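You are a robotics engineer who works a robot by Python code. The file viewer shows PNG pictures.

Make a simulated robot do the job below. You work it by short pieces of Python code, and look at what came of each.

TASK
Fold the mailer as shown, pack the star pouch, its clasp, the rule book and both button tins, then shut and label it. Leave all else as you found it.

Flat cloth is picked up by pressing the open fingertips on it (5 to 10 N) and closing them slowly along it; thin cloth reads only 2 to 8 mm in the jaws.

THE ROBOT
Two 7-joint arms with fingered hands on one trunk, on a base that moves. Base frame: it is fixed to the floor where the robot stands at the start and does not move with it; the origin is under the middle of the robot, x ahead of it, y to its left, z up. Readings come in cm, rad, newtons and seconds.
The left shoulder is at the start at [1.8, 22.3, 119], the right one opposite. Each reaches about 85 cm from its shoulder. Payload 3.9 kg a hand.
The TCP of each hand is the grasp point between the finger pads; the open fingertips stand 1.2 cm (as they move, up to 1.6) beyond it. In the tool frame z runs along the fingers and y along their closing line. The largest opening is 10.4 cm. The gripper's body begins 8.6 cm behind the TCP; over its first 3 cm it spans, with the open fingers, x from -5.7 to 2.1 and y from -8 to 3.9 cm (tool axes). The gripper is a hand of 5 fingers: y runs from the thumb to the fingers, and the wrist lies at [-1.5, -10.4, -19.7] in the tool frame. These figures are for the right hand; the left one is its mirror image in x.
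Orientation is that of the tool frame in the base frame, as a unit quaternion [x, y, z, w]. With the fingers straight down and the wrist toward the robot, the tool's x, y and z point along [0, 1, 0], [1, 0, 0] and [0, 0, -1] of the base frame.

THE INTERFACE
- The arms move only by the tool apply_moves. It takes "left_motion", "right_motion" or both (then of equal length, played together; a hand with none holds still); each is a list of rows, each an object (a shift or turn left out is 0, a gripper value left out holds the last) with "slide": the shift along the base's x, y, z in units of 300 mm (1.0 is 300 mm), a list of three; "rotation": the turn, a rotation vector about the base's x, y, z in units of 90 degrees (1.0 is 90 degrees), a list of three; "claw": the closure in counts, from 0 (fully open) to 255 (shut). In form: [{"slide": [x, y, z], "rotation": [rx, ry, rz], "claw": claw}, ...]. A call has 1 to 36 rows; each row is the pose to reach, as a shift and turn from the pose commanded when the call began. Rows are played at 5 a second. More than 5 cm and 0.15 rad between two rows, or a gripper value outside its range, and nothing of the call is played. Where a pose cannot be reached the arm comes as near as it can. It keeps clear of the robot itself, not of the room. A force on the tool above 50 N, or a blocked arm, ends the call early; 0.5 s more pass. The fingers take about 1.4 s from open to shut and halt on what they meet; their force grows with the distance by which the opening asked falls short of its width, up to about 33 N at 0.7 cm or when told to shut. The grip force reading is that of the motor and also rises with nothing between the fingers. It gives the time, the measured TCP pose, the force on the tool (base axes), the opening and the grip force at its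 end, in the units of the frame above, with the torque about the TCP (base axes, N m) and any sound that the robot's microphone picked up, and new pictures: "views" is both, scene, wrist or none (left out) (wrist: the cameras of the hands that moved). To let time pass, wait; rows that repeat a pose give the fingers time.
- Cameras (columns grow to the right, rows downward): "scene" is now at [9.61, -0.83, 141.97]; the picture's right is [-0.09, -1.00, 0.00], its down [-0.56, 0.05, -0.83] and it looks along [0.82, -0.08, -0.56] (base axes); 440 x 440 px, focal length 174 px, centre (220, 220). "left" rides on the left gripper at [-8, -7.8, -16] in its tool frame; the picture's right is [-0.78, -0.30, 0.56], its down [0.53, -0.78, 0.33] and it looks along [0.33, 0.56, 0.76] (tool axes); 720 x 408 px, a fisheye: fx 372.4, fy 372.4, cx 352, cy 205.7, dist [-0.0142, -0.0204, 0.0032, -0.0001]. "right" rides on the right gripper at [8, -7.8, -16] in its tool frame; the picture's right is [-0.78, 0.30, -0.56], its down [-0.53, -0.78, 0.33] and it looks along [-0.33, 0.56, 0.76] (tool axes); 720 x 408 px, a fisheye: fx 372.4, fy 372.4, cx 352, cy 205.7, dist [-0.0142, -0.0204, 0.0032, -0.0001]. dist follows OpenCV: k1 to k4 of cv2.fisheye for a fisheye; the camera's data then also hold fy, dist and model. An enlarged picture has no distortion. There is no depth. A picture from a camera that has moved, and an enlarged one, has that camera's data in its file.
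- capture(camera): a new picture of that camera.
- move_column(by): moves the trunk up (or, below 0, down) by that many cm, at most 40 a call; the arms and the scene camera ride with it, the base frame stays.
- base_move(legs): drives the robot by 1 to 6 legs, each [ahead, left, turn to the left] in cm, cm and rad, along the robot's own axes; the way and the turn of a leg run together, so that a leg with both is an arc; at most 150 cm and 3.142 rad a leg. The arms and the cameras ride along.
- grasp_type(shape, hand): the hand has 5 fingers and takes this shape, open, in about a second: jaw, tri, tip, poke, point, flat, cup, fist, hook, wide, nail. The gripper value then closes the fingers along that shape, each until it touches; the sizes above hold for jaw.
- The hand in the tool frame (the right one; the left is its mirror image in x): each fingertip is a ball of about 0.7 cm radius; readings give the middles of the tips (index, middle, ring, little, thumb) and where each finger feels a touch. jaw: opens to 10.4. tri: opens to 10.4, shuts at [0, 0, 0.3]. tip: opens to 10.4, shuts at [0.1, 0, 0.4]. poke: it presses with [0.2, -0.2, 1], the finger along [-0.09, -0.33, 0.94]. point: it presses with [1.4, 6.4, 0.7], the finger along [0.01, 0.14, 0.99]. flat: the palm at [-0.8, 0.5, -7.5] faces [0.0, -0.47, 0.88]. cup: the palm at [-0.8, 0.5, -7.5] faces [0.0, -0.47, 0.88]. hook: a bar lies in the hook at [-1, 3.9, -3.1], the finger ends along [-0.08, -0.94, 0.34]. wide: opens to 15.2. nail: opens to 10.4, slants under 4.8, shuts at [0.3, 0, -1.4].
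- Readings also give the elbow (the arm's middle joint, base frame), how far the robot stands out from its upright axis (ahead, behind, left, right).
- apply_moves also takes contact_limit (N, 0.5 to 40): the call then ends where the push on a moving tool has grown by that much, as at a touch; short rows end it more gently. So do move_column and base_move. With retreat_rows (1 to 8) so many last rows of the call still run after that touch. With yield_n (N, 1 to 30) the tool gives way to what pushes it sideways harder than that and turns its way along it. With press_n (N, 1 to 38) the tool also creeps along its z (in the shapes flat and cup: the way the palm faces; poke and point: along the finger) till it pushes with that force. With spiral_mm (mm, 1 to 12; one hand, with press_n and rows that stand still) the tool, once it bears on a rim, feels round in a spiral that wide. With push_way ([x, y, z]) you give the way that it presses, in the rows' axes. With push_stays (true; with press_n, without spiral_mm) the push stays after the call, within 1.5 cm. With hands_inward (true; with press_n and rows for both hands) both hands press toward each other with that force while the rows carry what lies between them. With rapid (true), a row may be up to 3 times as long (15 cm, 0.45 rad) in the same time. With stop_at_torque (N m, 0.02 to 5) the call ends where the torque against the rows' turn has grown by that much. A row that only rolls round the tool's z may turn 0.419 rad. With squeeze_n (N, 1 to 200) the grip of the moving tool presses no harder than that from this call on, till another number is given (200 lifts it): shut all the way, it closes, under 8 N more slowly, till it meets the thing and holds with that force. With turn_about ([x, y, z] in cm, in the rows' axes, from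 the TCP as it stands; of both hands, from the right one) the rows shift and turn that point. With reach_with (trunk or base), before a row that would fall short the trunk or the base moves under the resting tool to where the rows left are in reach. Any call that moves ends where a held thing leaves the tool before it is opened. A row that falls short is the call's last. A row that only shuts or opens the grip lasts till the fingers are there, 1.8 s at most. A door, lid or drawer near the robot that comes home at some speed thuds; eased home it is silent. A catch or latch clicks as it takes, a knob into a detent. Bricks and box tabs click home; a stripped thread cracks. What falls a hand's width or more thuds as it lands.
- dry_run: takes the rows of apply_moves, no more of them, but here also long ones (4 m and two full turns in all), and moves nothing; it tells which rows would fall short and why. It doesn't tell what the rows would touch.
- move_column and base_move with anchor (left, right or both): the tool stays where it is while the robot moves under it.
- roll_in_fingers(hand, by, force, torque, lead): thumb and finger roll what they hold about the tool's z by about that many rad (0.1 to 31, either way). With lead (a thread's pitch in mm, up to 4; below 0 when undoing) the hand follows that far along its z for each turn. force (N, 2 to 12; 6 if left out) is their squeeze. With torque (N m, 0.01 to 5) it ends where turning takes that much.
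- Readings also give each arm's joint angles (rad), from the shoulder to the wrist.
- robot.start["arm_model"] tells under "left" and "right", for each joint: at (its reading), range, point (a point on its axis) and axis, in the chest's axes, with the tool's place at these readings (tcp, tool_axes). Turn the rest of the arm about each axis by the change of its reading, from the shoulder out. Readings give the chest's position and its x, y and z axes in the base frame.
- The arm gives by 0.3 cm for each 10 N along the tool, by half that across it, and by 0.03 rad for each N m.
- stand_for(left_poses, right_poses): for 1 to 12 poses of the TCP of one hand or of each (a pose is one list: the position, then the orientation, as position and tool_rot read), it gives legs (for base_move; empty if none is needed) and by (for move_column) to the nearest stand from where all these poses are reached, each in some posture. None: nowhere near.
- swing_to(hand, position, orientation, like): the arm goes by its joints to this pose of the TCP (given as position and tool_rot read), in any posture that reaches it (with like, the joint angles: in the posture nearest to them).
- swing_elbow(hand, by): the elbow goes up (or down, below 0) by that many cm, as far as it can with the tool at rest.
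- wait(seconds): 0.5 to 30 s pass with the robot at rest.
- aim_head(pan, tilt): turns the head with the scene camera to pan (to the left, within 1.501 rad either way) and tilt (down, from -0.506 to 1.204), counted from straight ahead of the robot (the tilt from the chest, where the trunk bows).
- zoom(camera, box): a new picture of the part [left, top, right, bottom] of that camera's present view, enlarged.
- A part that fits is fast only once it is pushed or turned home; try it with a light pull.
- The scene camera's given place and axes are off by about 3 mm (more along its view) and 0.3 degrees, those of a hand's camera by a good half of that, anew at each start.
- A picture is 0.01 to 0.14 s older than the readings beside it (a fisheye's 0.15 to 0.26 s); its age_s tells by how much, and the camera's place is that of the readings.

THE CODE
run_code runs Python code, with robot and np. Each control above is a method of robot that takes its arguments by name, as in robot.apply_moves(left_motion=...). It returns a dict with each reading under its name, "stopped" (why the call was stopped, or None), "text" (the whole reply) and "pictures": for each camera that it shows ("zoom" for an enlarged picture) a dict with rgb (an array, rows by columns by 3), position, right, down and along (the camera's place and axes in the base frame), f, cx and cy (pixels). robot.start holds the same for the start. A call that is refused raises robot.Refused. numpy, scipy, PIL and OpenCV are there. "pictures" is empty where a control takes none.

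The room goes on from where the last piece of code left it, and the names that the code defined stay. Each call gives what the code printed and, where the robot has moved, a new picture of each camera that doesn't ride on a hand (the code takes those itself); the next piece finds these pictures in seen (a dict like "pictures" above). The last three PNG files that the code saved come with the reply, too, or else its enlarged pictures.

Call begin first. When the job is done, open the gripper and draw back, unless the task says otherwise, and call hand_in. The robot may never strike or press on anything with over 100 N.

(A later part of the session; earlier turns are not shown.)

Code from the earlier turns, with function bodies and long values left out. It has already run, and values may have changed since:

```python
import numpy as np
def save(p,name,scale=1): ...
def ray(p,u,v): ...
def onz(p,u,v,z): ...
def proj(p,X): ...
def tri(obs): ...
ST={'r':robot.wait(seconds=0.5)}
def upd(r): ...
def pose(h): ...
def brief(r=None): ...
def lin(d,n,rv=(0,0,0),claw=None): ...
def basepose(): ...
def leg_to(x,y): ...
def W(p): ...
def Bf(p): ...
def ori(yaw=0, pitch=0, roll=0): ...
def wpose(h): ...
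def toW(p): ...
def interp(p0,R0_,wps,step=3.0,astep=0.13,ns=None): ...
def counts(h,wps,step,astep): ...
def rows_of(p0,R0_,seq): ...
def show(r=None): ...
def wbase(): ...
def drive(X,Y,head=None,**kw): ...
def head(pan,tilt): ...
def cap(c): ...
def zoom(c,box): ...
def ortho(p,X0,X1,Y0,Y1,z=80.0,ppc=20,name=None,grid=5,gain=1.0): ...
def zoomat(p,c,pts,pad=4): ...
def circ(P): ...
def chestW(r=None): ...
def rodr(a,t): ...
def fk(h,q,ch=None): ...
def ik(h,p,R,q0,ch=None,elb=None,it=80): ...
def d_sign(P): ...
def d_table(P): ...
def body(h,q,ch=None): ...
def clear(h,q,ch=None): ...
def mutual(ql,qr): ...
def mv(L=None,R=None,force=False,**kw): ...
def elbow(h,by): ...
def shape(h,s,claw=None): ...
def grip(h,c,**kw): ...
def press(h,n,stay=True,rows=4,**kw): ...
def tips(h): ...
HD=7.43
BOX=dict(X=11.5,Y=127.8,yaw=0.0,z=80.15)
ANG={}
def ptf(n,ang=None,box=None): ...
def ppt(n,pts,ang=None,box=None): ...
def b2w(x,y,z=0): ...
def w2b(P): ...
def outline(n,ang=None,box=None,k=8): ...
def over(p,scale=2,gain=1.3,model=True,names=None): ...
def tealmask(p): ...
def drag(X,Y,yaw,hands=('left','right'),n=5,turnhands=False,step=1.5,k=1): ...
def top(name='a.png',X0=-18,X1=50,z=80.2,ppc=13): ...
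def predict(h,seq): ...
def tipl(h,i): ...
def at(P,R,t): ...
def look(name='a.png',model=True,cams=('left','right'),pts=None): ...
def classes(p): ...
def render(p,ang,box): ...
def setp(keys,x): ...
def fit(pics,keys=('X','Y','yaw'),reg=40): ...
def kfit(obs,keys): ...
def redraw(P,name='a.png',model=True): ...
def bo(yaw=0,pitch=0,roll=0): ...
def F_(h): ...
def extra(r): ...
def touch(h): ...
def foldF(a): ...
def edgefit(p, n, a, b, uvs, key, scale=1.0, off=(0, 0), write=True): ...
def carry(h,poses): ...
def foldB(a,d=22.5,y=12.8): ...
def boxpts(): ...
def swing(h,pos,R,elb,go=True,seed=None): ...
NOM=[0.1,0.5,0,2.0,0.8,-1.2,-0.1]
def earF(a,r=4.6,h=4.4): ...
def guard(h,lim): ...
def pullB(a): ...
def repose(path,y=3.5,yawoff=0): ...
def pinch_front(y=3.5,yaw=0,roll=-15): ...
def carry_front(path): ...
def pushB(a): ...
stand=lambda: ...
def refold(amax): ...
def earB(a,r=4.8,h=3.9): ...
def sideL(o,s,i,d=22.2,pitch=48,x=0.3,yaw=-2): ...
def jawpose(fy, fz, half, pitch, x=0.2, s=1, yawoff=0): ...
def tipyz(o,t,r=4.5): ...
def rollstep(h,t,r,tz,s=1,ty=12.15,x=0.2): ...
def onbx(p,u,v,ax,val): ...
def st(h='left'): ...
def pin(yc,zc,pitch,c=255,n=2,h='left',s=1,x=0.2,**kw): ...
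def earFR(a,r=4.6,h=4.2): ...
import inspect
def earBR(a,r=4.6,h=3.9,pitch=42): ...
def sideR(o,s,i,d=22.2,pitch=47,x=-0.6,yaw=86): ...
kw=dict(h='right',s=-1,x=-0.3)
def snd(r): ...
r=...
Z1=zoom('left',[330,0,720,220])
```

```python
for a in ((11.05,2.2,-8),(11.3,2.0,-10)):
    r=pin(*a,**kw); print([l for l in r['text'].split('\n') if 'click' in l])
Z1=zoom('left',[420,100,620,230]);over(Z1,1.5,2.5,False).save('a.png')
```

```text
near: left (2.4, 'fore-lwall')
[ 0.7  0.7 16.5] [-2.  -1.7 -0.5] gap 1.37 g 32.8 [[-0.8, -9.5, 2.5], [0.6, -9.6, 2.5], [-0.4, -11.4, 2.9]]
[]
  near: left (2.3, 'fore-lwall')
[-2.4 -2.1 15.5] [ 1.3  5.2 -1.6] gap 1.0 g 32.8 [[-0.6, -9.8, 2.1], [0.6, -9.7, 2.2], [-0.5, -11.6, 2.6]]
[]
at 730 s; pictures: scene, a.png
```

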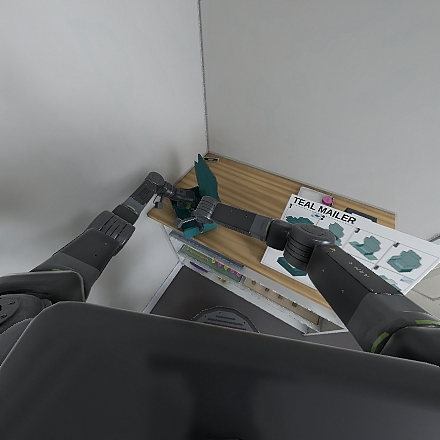

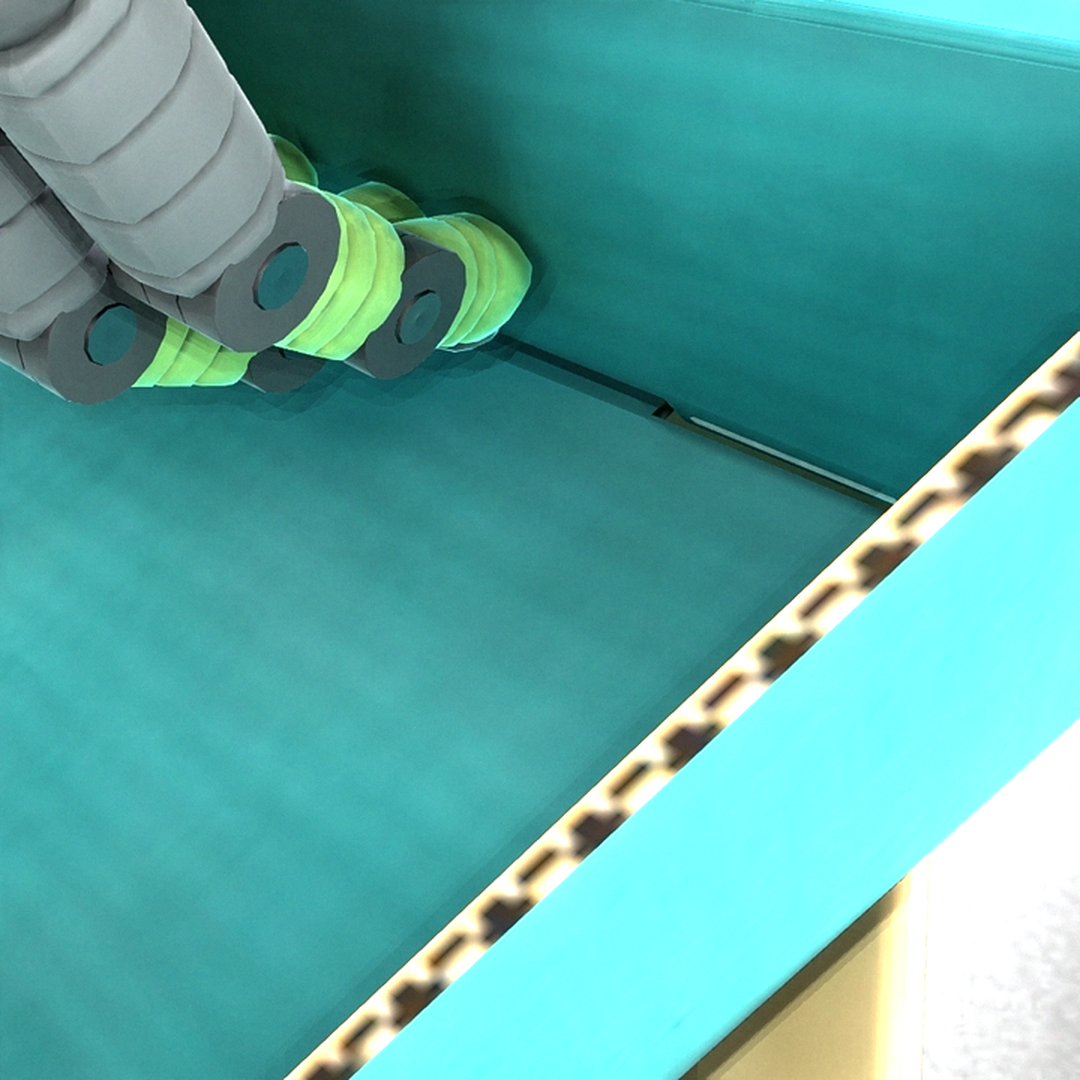

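```python
for a in ((11.15,1.6,-10),):
    r=pin(*a,n=3,**kw); print(r['text'].split('\n')[-3:])
Z1=zoom('left',[420,100,620,230]);over(Z1,1.5,2.5,False).save('a.png')
```

```text
  near: left (2.5, 'fore-lwall')
[-2.  -2.3 15.3] [1.6 4.9 2.4] gap 1.02 g 33.0 [[-0.6, -9.8, 2.0], [0.6, -9.7, 2.1], [-0.3, -11.6, 2.6]]
['chest axes: [[0.6444, -0.7647, -0.0007], [0.7647, 0.6444, -0.0013], [0.0014, 0.0003, 1.0]]', 'head pan, tilt: [0.15, 0.948]', 'stops so far: 2']
at 731 s; pictures: scene, a.png
```

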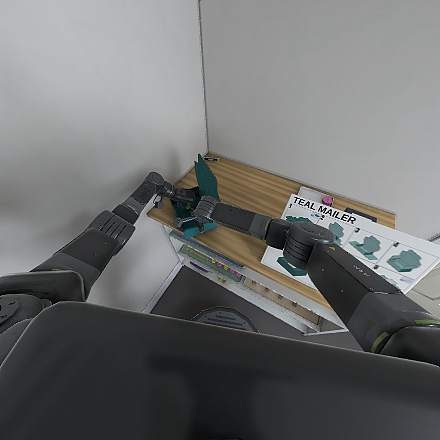

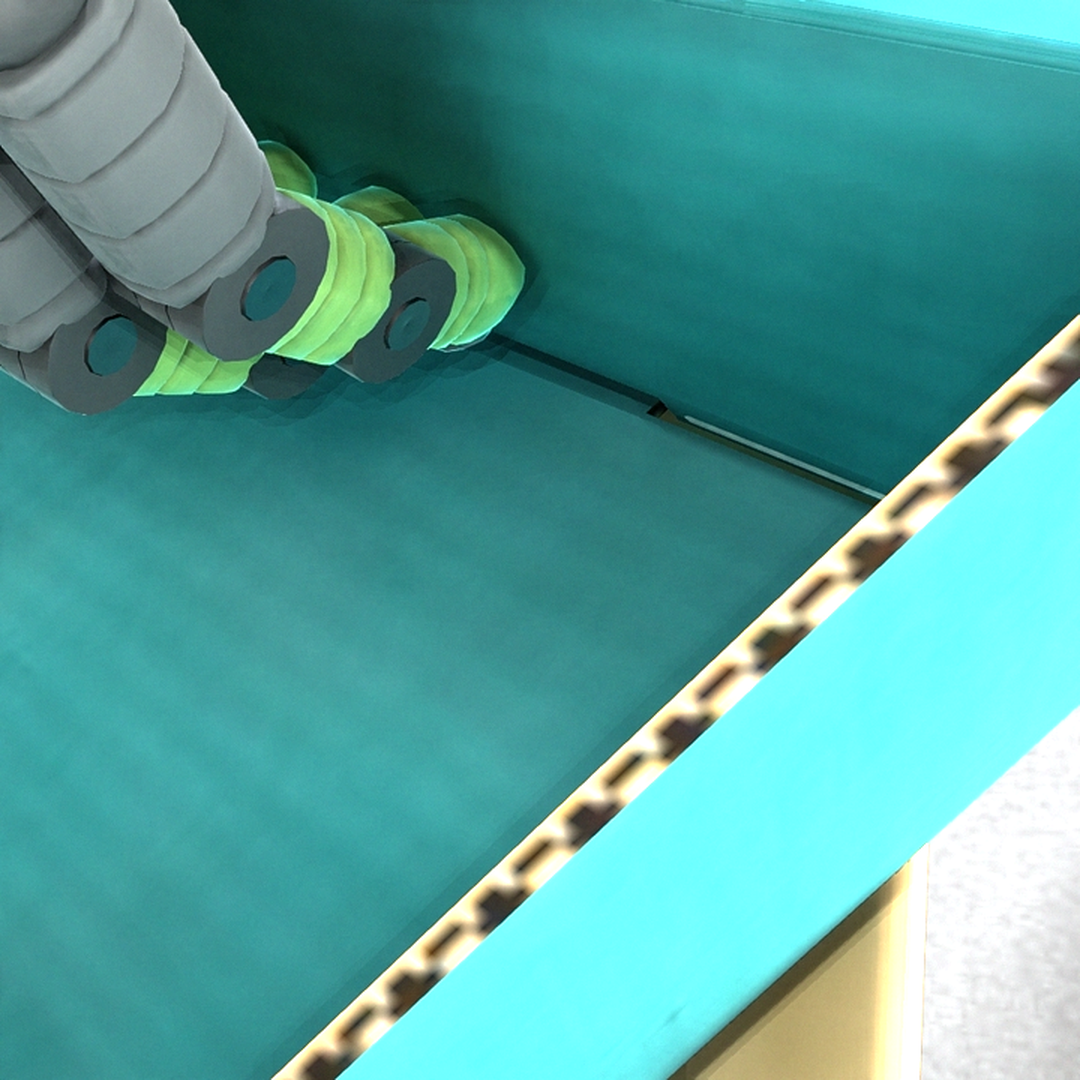

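```python
r=pin(10.9,2.2,-8,c=255,n=1,**kw)
r=pin(10.7,2.3,-6,c=185,n=3,**kw)
Z1=zoom('left',[420,100,620,230]);over(Z1,1.2,2.5,False).save('a.png')
Z2=cap('right');over(Z2,1.8,2.0,False).save('b.png')
```

```text
near: left (2.5, 'fore-lwall')
[-1.2 -1.8 16.5] [1.3 6.7 2.5] gap 1.02 g 32.9 [[-0.6, -9.8, 2.1], [0.6, -9.7, 2.2], [-0.3, -11.6, 2.6]]
  > heard: click, click
  near: left (2.4, 'fore-lwall')
[-1.8 -0.8 15.5] [-0.1 -0.5  0.4] gap 2.7 g 0.1 [[-0.7, -9.1, 1.4], [1.1, -9.1, 1.4], [-0.1, -13.4, 2.1]]
at 733 s; pictures: scene, a.png, b.png
```

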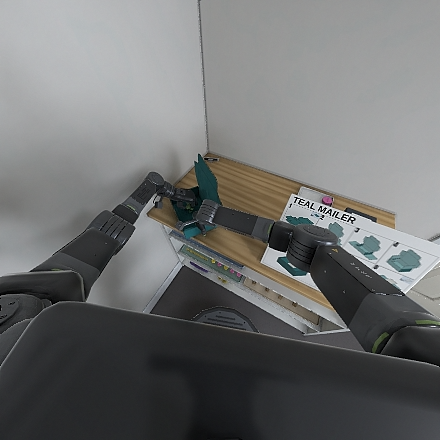

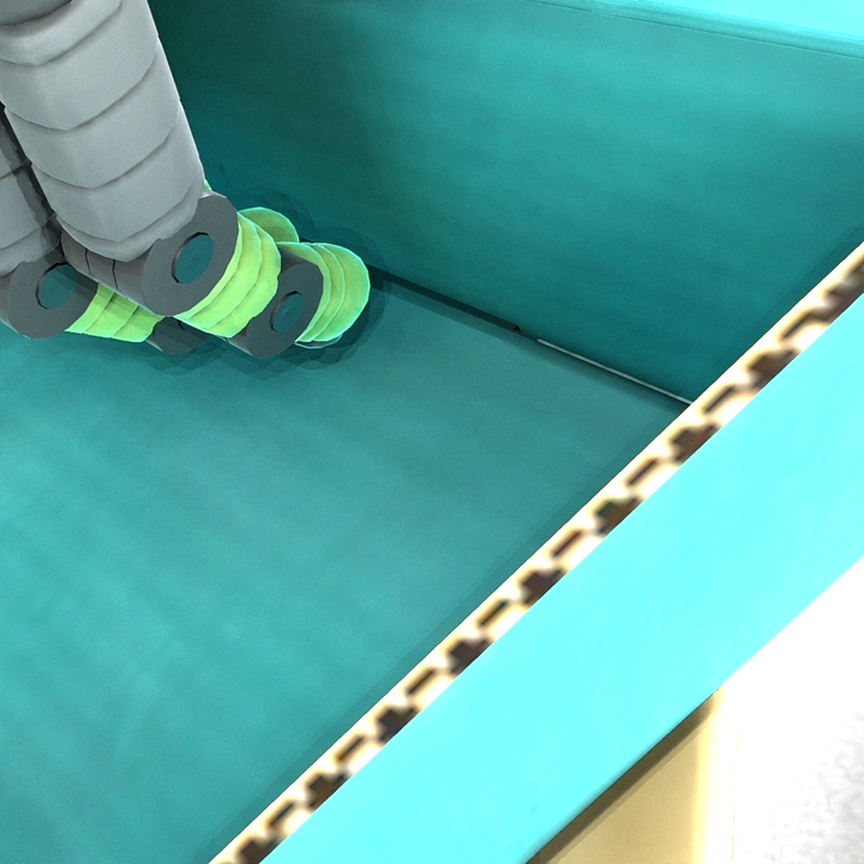

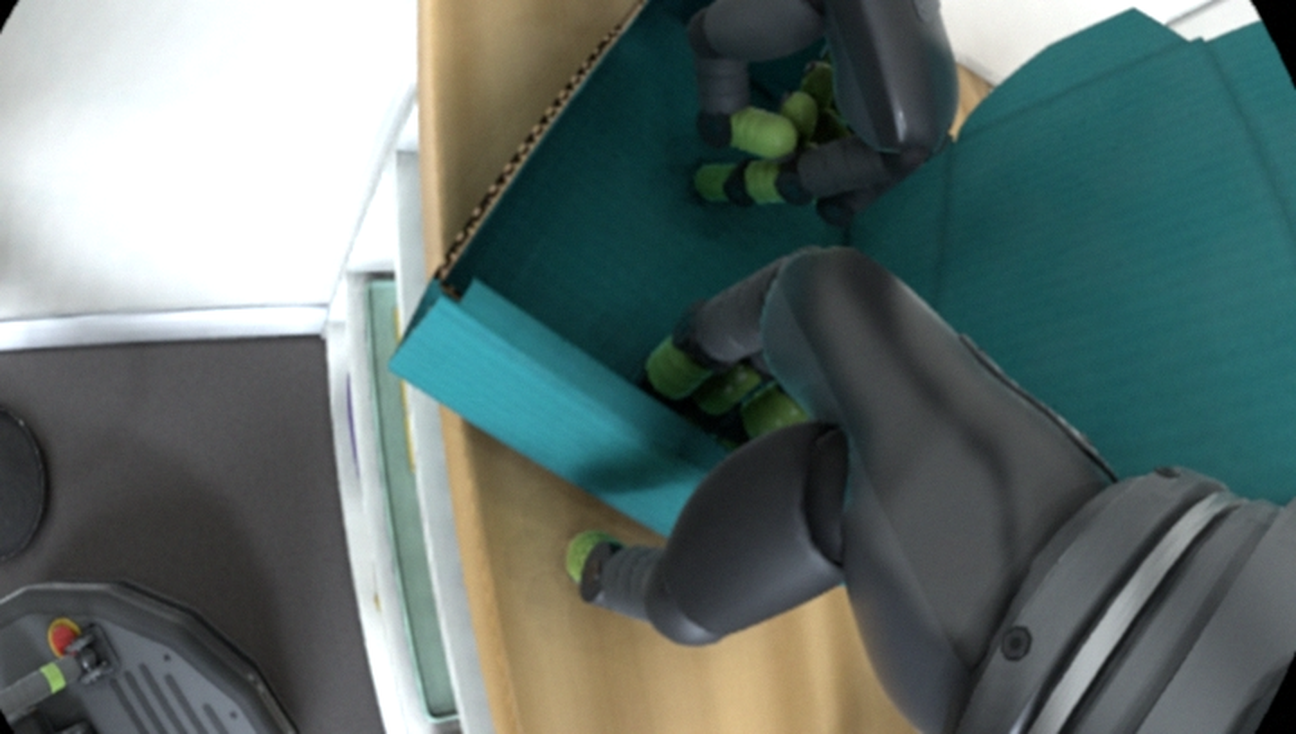

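```python
grip('right',140)
p,R=wpose('right')
mv(R=[(p+[0,0,6],ori(54,2)),(p+[-8,-8,14],ori(40,15))],step=2,quiet=True)
p,R=wpose('left')
mv(L=[(p+[0,0,9],R),(p+[-8,-2,16],ori(-30,15))],step=2)
ANG.update(oR=90,sR=90,iR=90,B=88,F=90,eBR=90,lid=0)
P=look('a.png',pts=boxpts());fit(P.values(),('X','Y','yaw','B','lid'));redraw(P)
Z=zoomat(cap('scene'),'scene',[b2w(x,y,z) for x in(-8,8) for y in(-12,12) for z in(0,7)]); over(Z,2,1.6,False).save('b.png')
print(robot.start['arm_model']['left'])
```

```text
right gap 4.43 g 0.0
  near: left (2.4, 'fore-lwall')
L [ -7.07 135.3   96.25] ypr [-30.  14.  -0.] F [-0.2  0.2 -0.3] gap 0.0 g 0.1 elb [-49. 144. 108.]
R [-14.72 118.21  96.37] ypr [40. 15.  0.] F [-0.5  0.5  0.3] gap 4.43 g 0.0 elb [ -9.  82. 108.]
fit {'X': 0.0, 'Y': 135.6, 'yaw': -35.7, 'B': 85.6, 'lid': 1.3} 392
{'at': [0.90059, 0.3625, -0.37455, 1.74847, 0.429, -1.81479, 0.42412], 'range': [[-1.15192, 2.96706], [-0.40143, 2.56563], [-2.56563, 2.56563], [0.03491, 2.51327], [-2.86234, 2.86234], [-2.00713, 2.00713], [-3.00197, 3.00197]], 'point': [[3.81, 15.36, 0.06], [3.81, 22.32, 0.06], [11.02, 25.8, -5.64], [29.21, 33.25, -17.63], [36.1, 29.96, -11.36], [47.17, 21.75, 3.9], [50.61, 21.75, -0.39]], 'axis': [[0.0, -1.0, 0.0001], [0.6199, 0.0001, 0.7847], [-0.7337, -0.3545, 0.5796], [0.0322, -0.8703, -0.4915], [-0.5384, 0.3993, -0.7421], [-0.321, -0.9114, -0.2575], [-0.626, 0.0002, 0.7798]], 'slides': [False, False, False, False, False, False, False], 'tcp': [58.22, 20.25, -15.5], 'tool_axes': [[0.0001, 1.0, -0.0002], [0.9995, -0.0001, 0.0307], [0.0307, -0.0002, -0.9995]]}
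at 739 s; pictures: scene, a.png, b.png
```

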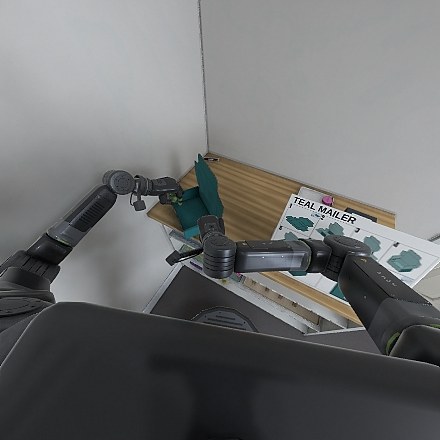

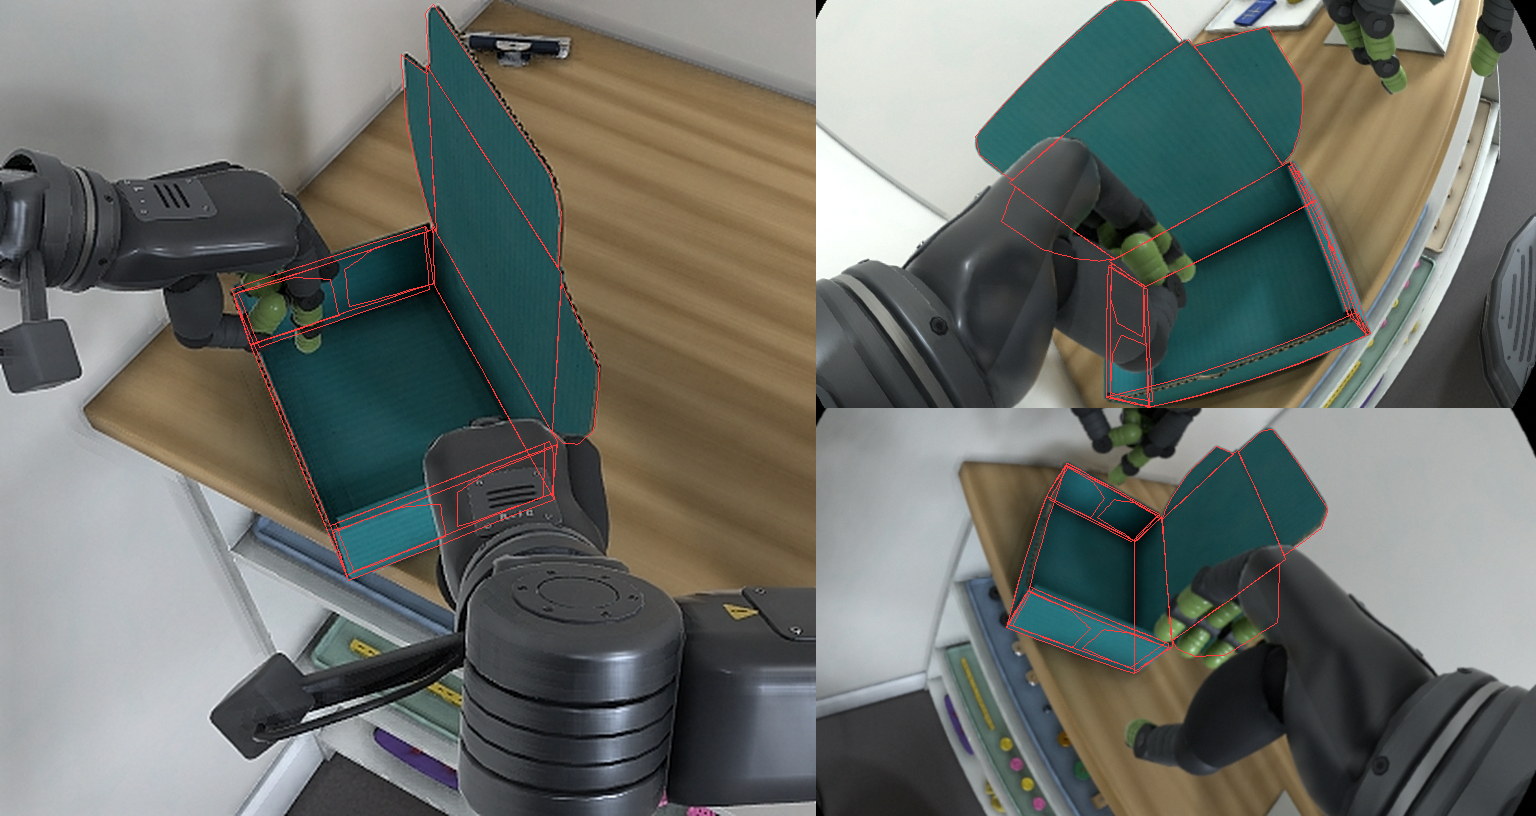

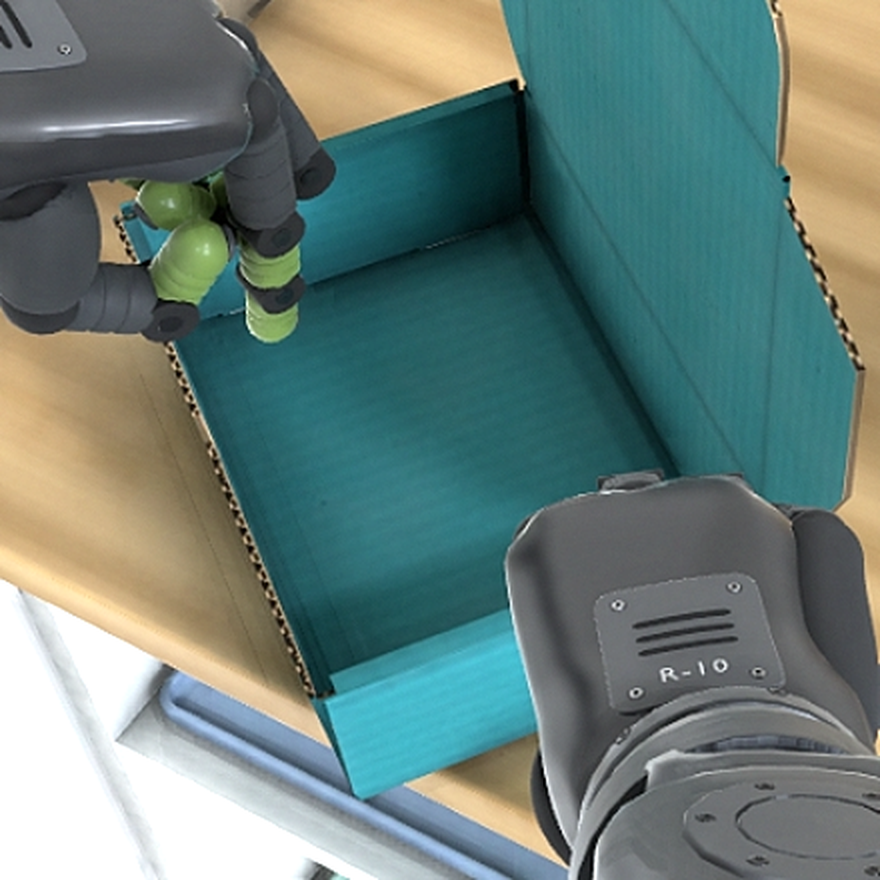

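```python
mv(R=[([-22,95,100],ori(20,20),0)],quiet=True)
elbow('right',-10)
shape('left','jaw',150)
g=b2w(-HD,0.5,3.2);o=bo(0,3)
mv(L=[(g+[0,0,8],o)],quiet=True); mv(L=[(g,o)],step=1.5,contact_limit=5)
grip('left',255,squeeze_n=15)
path=[(1.5,133,-28),(3.5,128,-5),(4,123,22)]
mv(L=carry('left',path),dry=True)
```

```text
pred right (9.0, 'upper-sign') err 6.7 elb [-27.  65.  98.] [ 0.15  0.49 -1.52  2.49 -0.93 -1.99  1.01]
  > right hand out of reach, approached as far as the arm can: row 6 (row 6: the arm would meet the robot's body; short by 2.6 cm and 0.035 rad)
L [ -7.07 135.17  96.28] ypr [-30.  15.  -0.] F [0.3 0.8 0.1] gap 0.0 g 0.0 elb [-50. 144. 108.]
R [-19.05 105.23  98.36] ypr [29. 18. -1.] F [0.1 0.2 0.6] gap 9.75 g 0.1 elb [-24.  73.  96.]
  > right hand out of reach, approached as far as the arm can: row 1
(15.1, 'upper-table') [0.267, 0.253, -1.293, 2.475, -0.572, -1.848, 0.908]
left gap 4.37 g 0.1
  near: left (2.9, 'fore-lwall')
L [ -5.72 140.25  83.24] ypr [-36.   3.   0.] F [ 0.2  0.2 -0.2] gap 4.36 g 0.1 elb [-44. 142. 106.]
R [-18.99 105.25  98.34] ypr [29. 18. -0.] F [ 0.   0.1 -0.4] gap 9.75 g 0.1 elb [-24.  73.  96.]
left gap 0.0 g 14.7
pred left (5.3, 'fore-lwall') err 0.0 elb [-43. 126.  97.] [ 0.29  0.2  -0.63  1.72 -0.11 -1.28  0.71]
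mutual (7.5, 'Lfore-Rhand')
every row is in reach
left fingertips at the last pose, as now bent (base frame): [[112.1, 43.5, 82.9], [113.4, 44.6, 83.0], [114.6, 45.8, 83.3], [115.6, 46.9, 84.5], [111.7, 44.8, 83.1]]
at 754 s; pictures: scene
```

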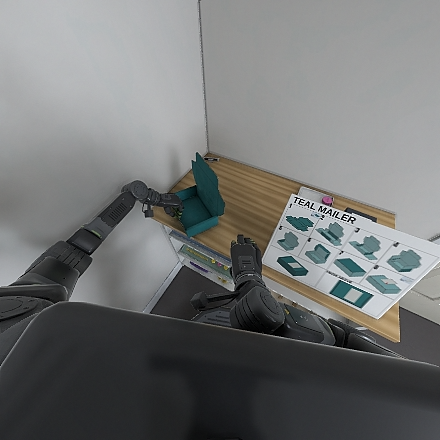

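```python
print(touch('left'))
mv(L=carry('left',path),step=1.5,astep=0.07)
BOX.update(X=4,Y=123,yaw=22)
grip('left',150)
p,R=wpose('left')
mv(L=[(p+[0,0,9],R),(p+[-6,8,16],ori(5,15))],step=2,quiet=True)
P=look('a.png',pts=boxpts());fit(P.values(),('X','Y','yaw','B','lid'));redraw(P)
```

```text
['left_touch: [[-0.58, 0.03, 0.3], [1.0, -0.07, 0.38], [2.75, -0.16, 0.0], -, [-0.02, -0.42, 0.18]]']
L [ -3.16 120.66  83.23] ypr [22.  3.  0.] F [ 0.2 -0.4  1. ] gap 0.0 g 15.1 elb [-43. 126.  97.]
R [-18.94 105.11  98.43] ypr [29. 18. -0.] F [-0.3  0.7  0.1] gap 9.75 g 0.2 elb [-25.  73.  97.]
left gap 4.27 g 0.1
fit {'X': 3.6, 'Y': 123.6, 'yaw': 28.6, 'B': 85.0, 'lid': 2.2} 271
at 767 s; pictures: scene, a.png
```

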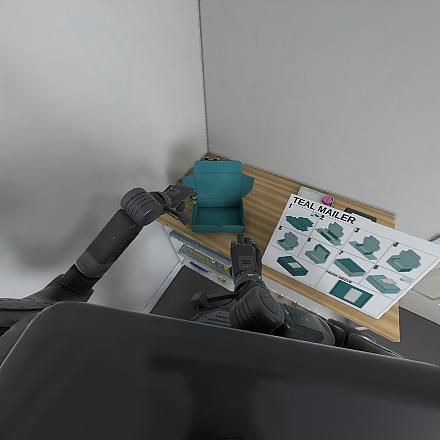

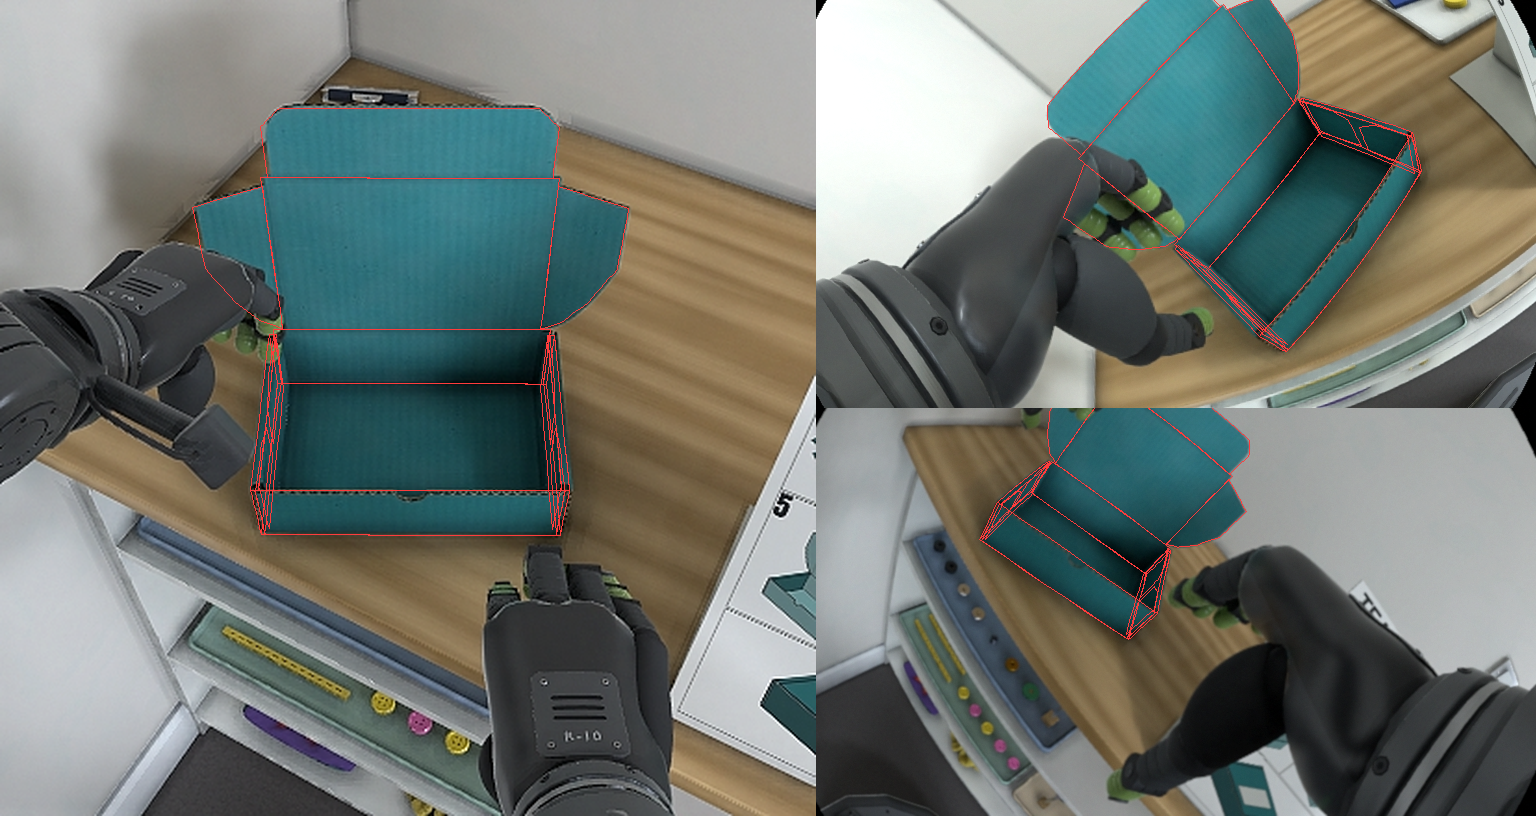

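```python
mv(L=[([-12,128,112],ori(0,25),0)],quiet=True)
mv(L=[([5,116,112],ori(-45,25)),([12,108,110],ori(-65,20))],dry=True)
mv(L=[([5,116,112],ori(-45,25)),([12,108,110],ori(-65,20))])
A1=cap('left'); over(A1,2,1.3,False).save('a.png')
```

```text
pred left (8.6, 'upper-lwall') err 0.0 elb [-22. 128. 115.] [ 1.16  0.04 -0.67  0.98  1.45 -1.3  -0.89]
mutual (10.2, 'Lupper-Rcam')
every row is in reach
left fingertips at the last pose, as now bent (base frame): [[101.4, 22.3, 111.5], [102.3, 20.8, 111.7], [103.5, 19.6, 112.0], [105.2, 19.0, 113.8], [109.5, 29.5, 107.8]]
L [ 12.19 107.65 109.91] ypr [-65.  20.  -0.] F [ 0.5  0.1 -0.2] gap 10.3 g 0.0 elb [-22. 128. 115.]
R [-18.78 105.1   98.44] ypr [29. 18. -0.] F [0.3 0.3 0.2] gap 9.75 g 0.1 elb [-25.  73.  96.]
at 773 s; pictures: scene, a.png
```

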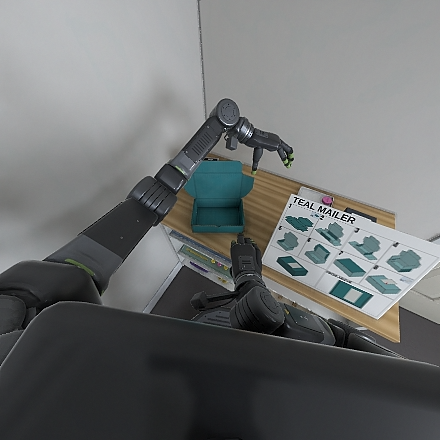

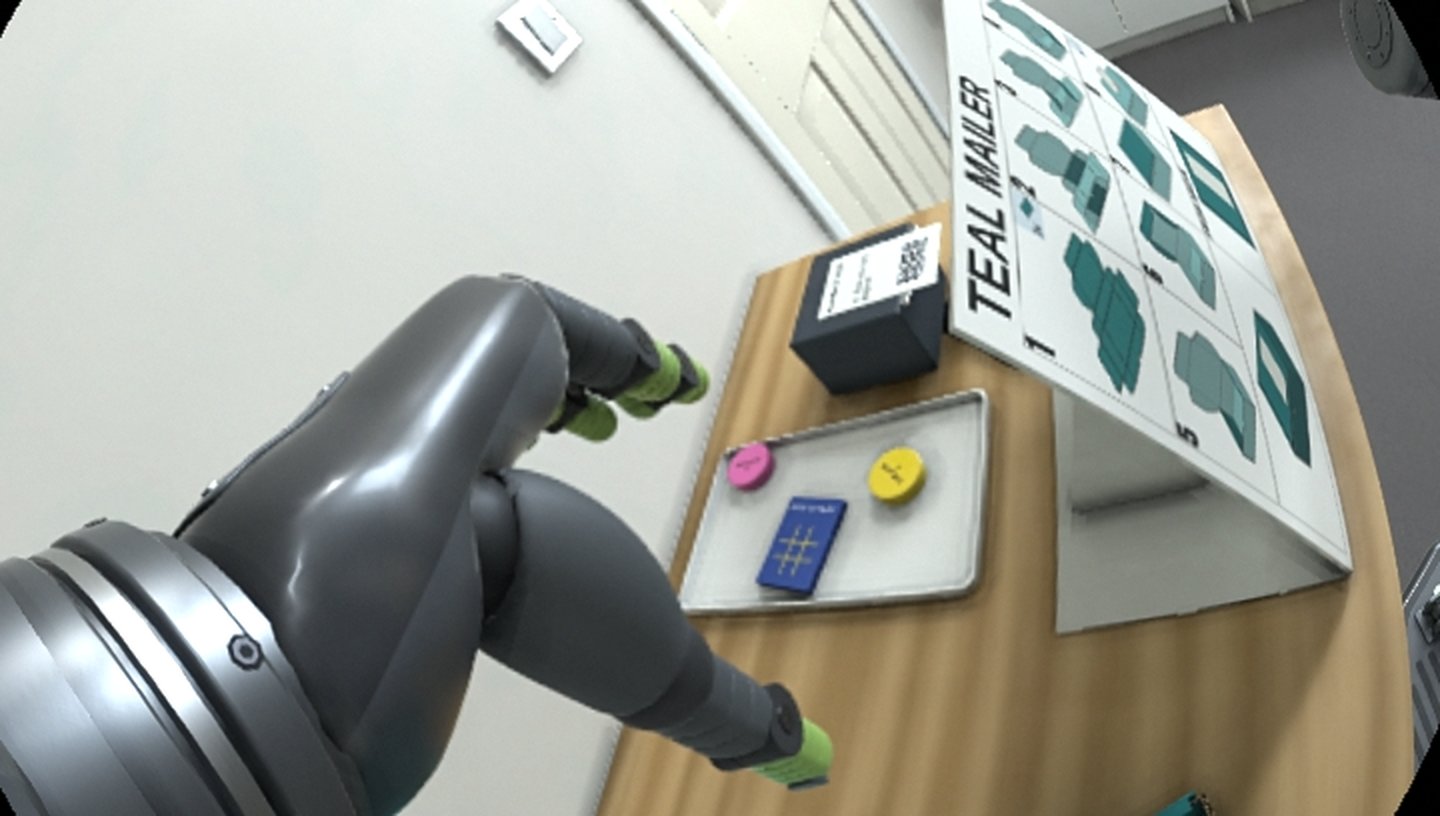

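```python
Zt=zoom('left',[330,180,510,320]); over(Zt,2,1.1,False).save('b.png')
Zl=zoom('left',[385,95,485,200]); over(Zl,2,1.1,False).save('c.png')
ortho(Zt,10,50,68,104,z=81.0,ppc=25,name='a.png')
print(Zt['position'])
```

```text
[ -0.21 116.08 122.43]
at 777 s; pictures: b.png, c.png, a.png
```

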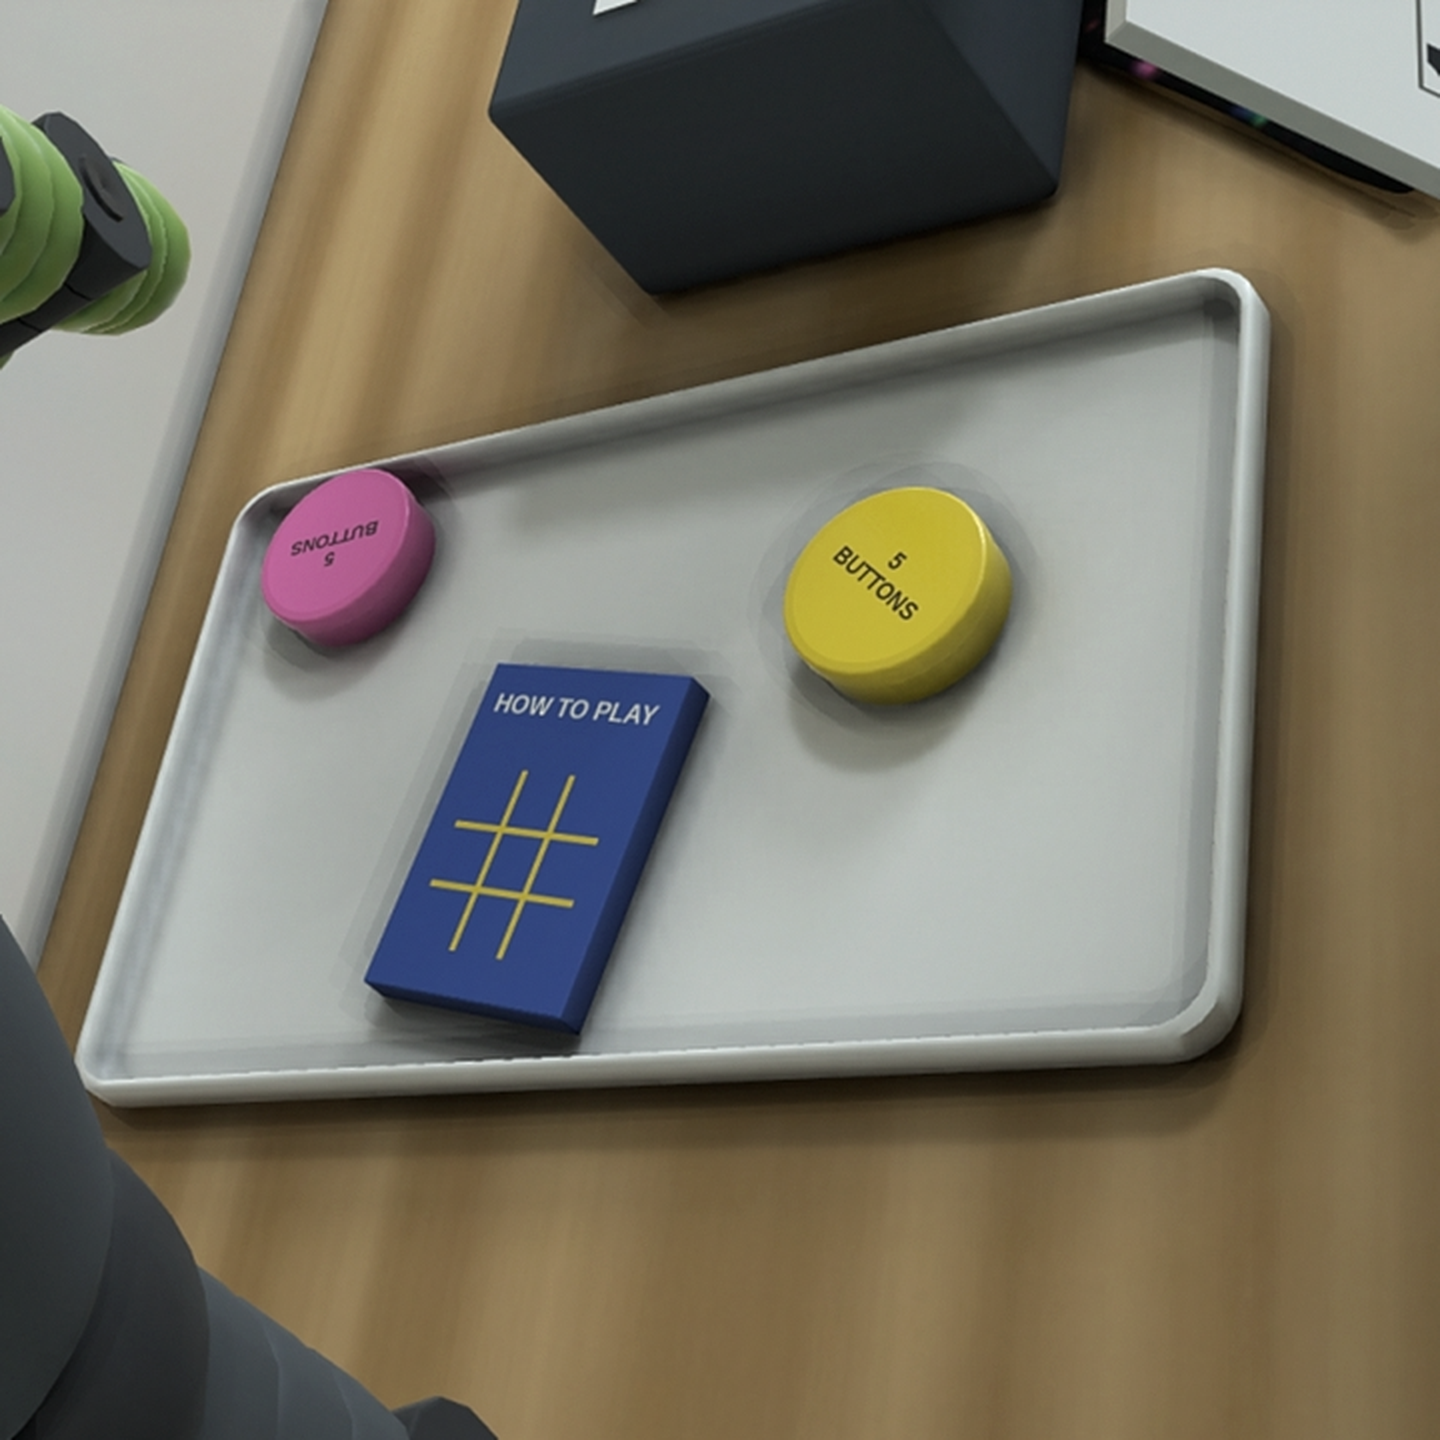

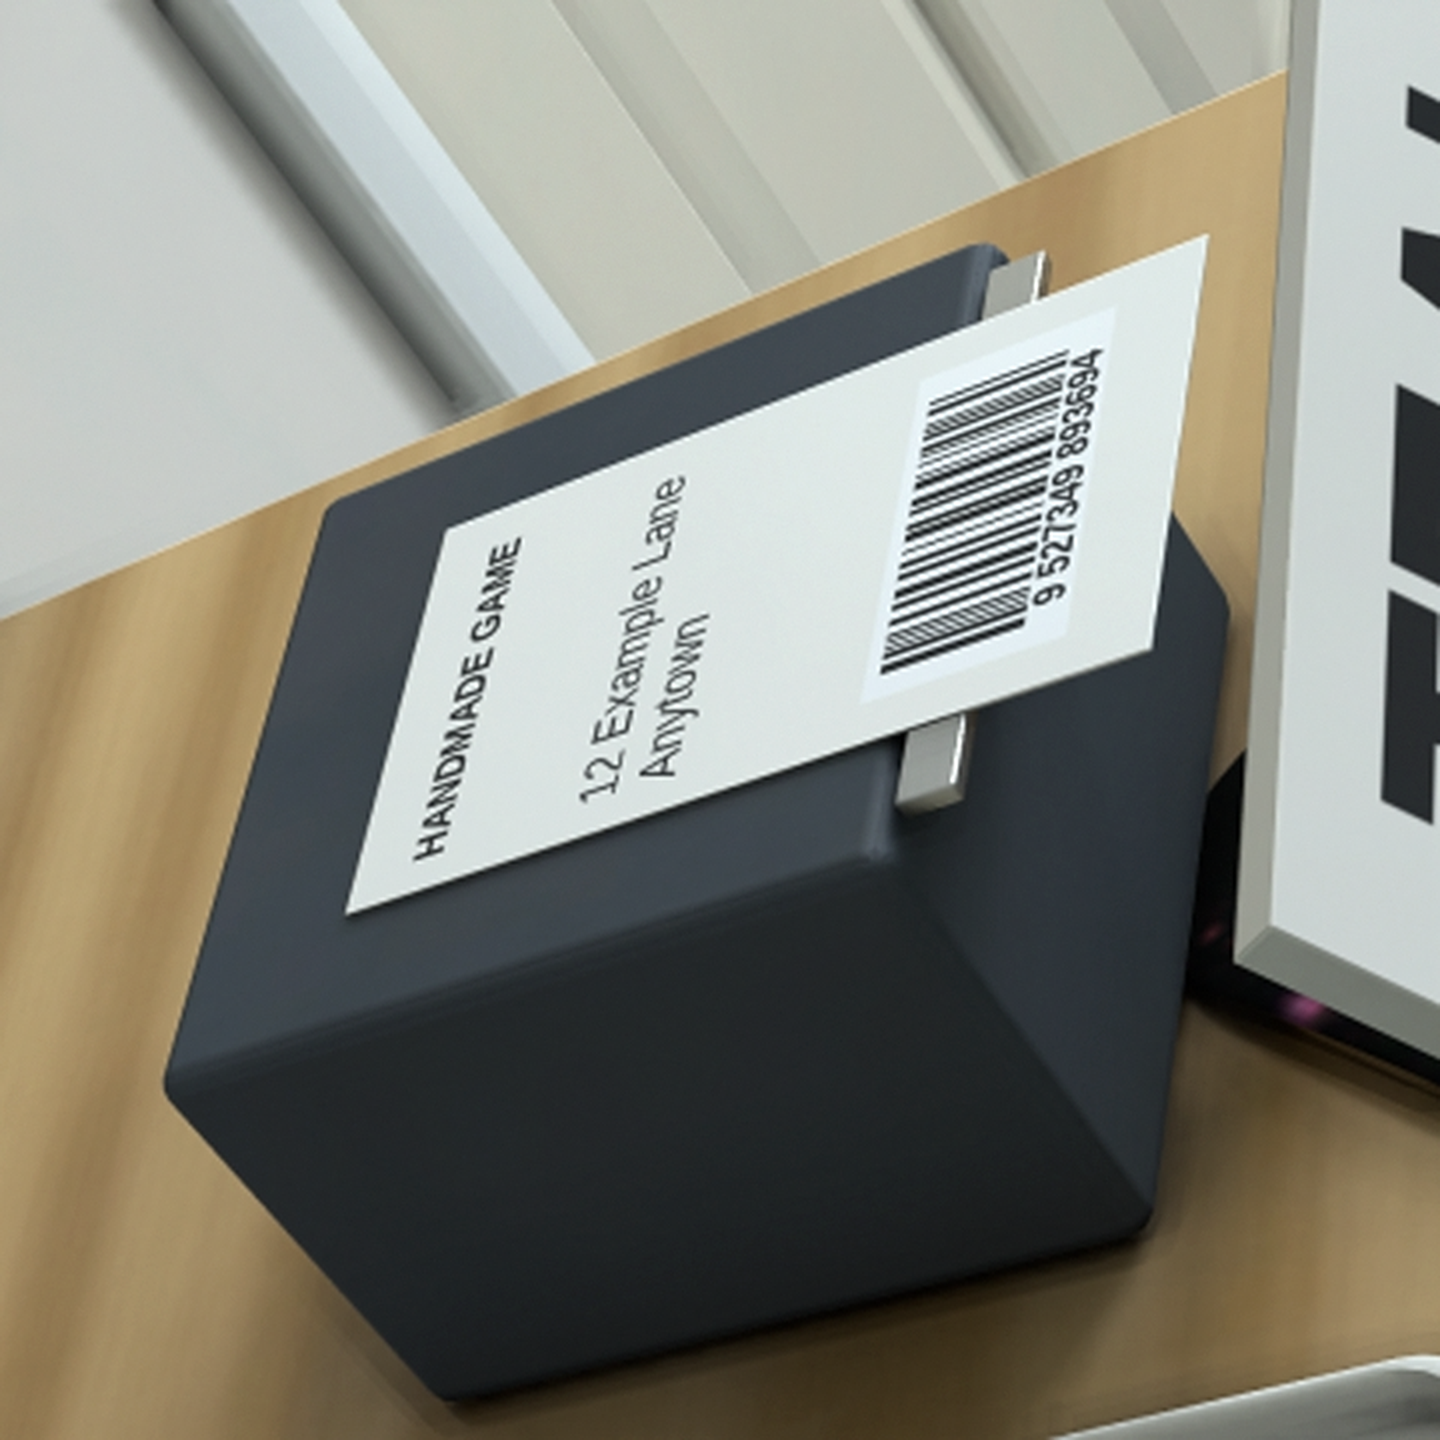

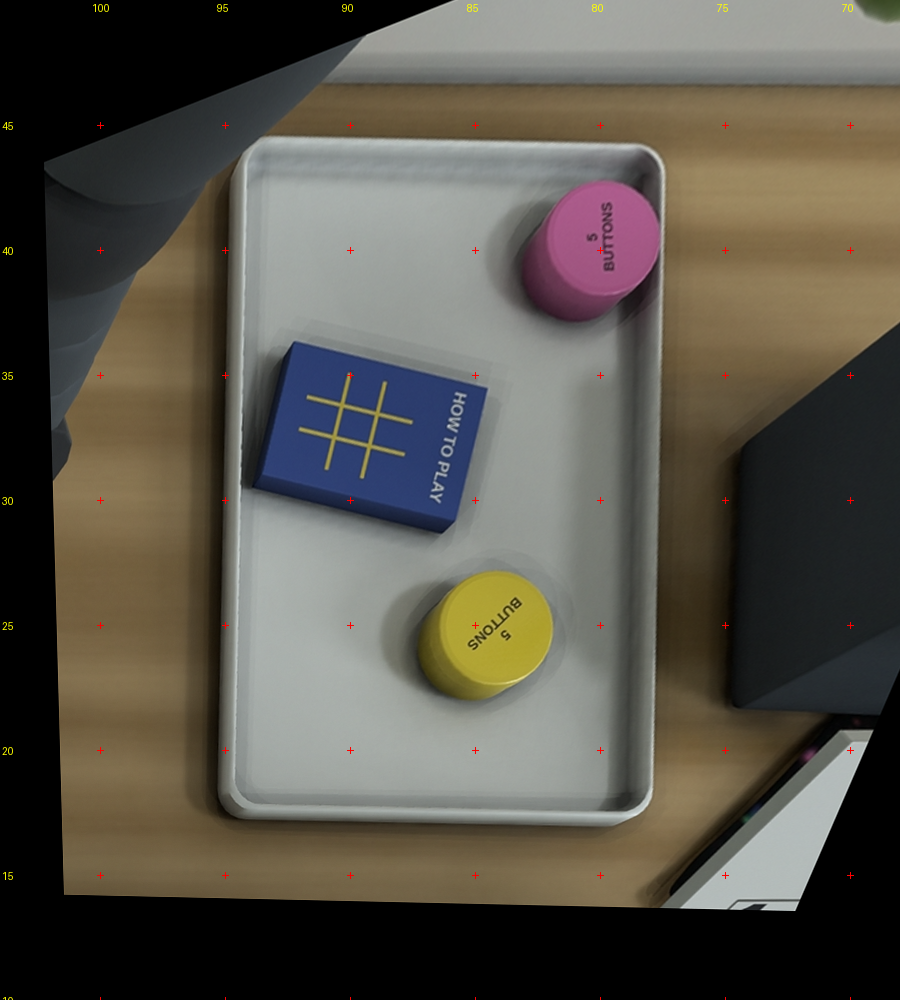

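```python
def rp(a,l,z,yaw=0,pitch=30,roll=0):
    X,Y,hd=wbase(); c,s=np.cos(np.radians(hd)),np.sin(np.radians(hd))
    return (np.array([X+c*a-s*l,Y+s*a+c*l,z]),ori(hd+yaw,pitch,roll))
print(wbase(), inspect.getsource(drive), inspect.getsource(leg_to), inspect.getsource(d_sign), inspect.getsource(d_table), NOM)
mv(L=[([2,120,114],ori(-20,28)),rp(46,20,114,0,35)],quiet=True)
mv(R=[rp(46,-20,114,0,35)])
print(ST['r']['stands out'],ST['r']['left_joint angles'],ST['r']['right_joint angles'])
```

```text
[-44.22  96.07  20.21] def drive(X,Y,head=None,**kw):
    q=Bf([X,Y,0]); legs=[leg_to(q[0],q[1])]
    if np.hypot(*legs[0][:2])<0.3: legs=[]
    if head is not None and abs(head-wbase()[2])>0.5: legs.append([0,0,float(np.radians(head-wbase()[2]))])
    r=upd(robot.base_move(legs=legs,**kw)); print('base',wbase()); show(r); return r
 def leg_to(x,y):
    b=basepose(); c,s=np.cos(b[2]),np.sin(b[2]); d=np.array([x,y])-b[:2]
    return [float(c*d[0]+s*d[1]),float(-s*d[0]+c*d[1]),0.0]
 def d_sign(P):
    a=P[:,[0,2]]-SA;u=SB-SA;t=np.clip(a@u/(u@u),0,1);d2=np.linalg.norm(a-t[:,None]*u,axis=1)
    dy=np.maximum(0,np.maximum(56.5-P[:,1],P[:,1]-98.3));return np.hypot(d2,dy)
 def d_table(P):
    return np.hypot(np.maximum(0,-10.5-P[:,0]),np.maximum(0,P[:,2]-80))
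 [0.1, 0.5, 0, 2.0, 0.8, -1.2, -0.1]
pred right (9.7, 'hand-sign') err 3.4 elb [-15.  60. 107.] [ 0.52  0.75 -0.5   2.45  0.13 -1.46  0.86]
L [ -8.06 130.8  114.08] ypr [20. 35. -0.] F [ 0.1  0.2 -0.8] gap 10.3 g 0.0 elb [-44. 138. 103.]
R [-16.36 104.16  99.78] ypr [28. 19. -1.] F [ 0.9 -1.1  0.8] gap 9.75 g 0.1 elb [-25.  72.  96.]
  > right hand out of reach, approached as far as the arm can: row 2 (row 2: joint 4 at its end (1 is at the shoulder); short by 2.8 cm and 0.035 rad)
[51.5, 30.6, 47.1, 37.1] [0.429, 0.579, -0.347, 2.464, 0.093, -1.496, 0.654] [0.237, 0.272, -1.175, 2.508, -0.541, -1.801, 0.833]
at 784 s; pictures: scene
```

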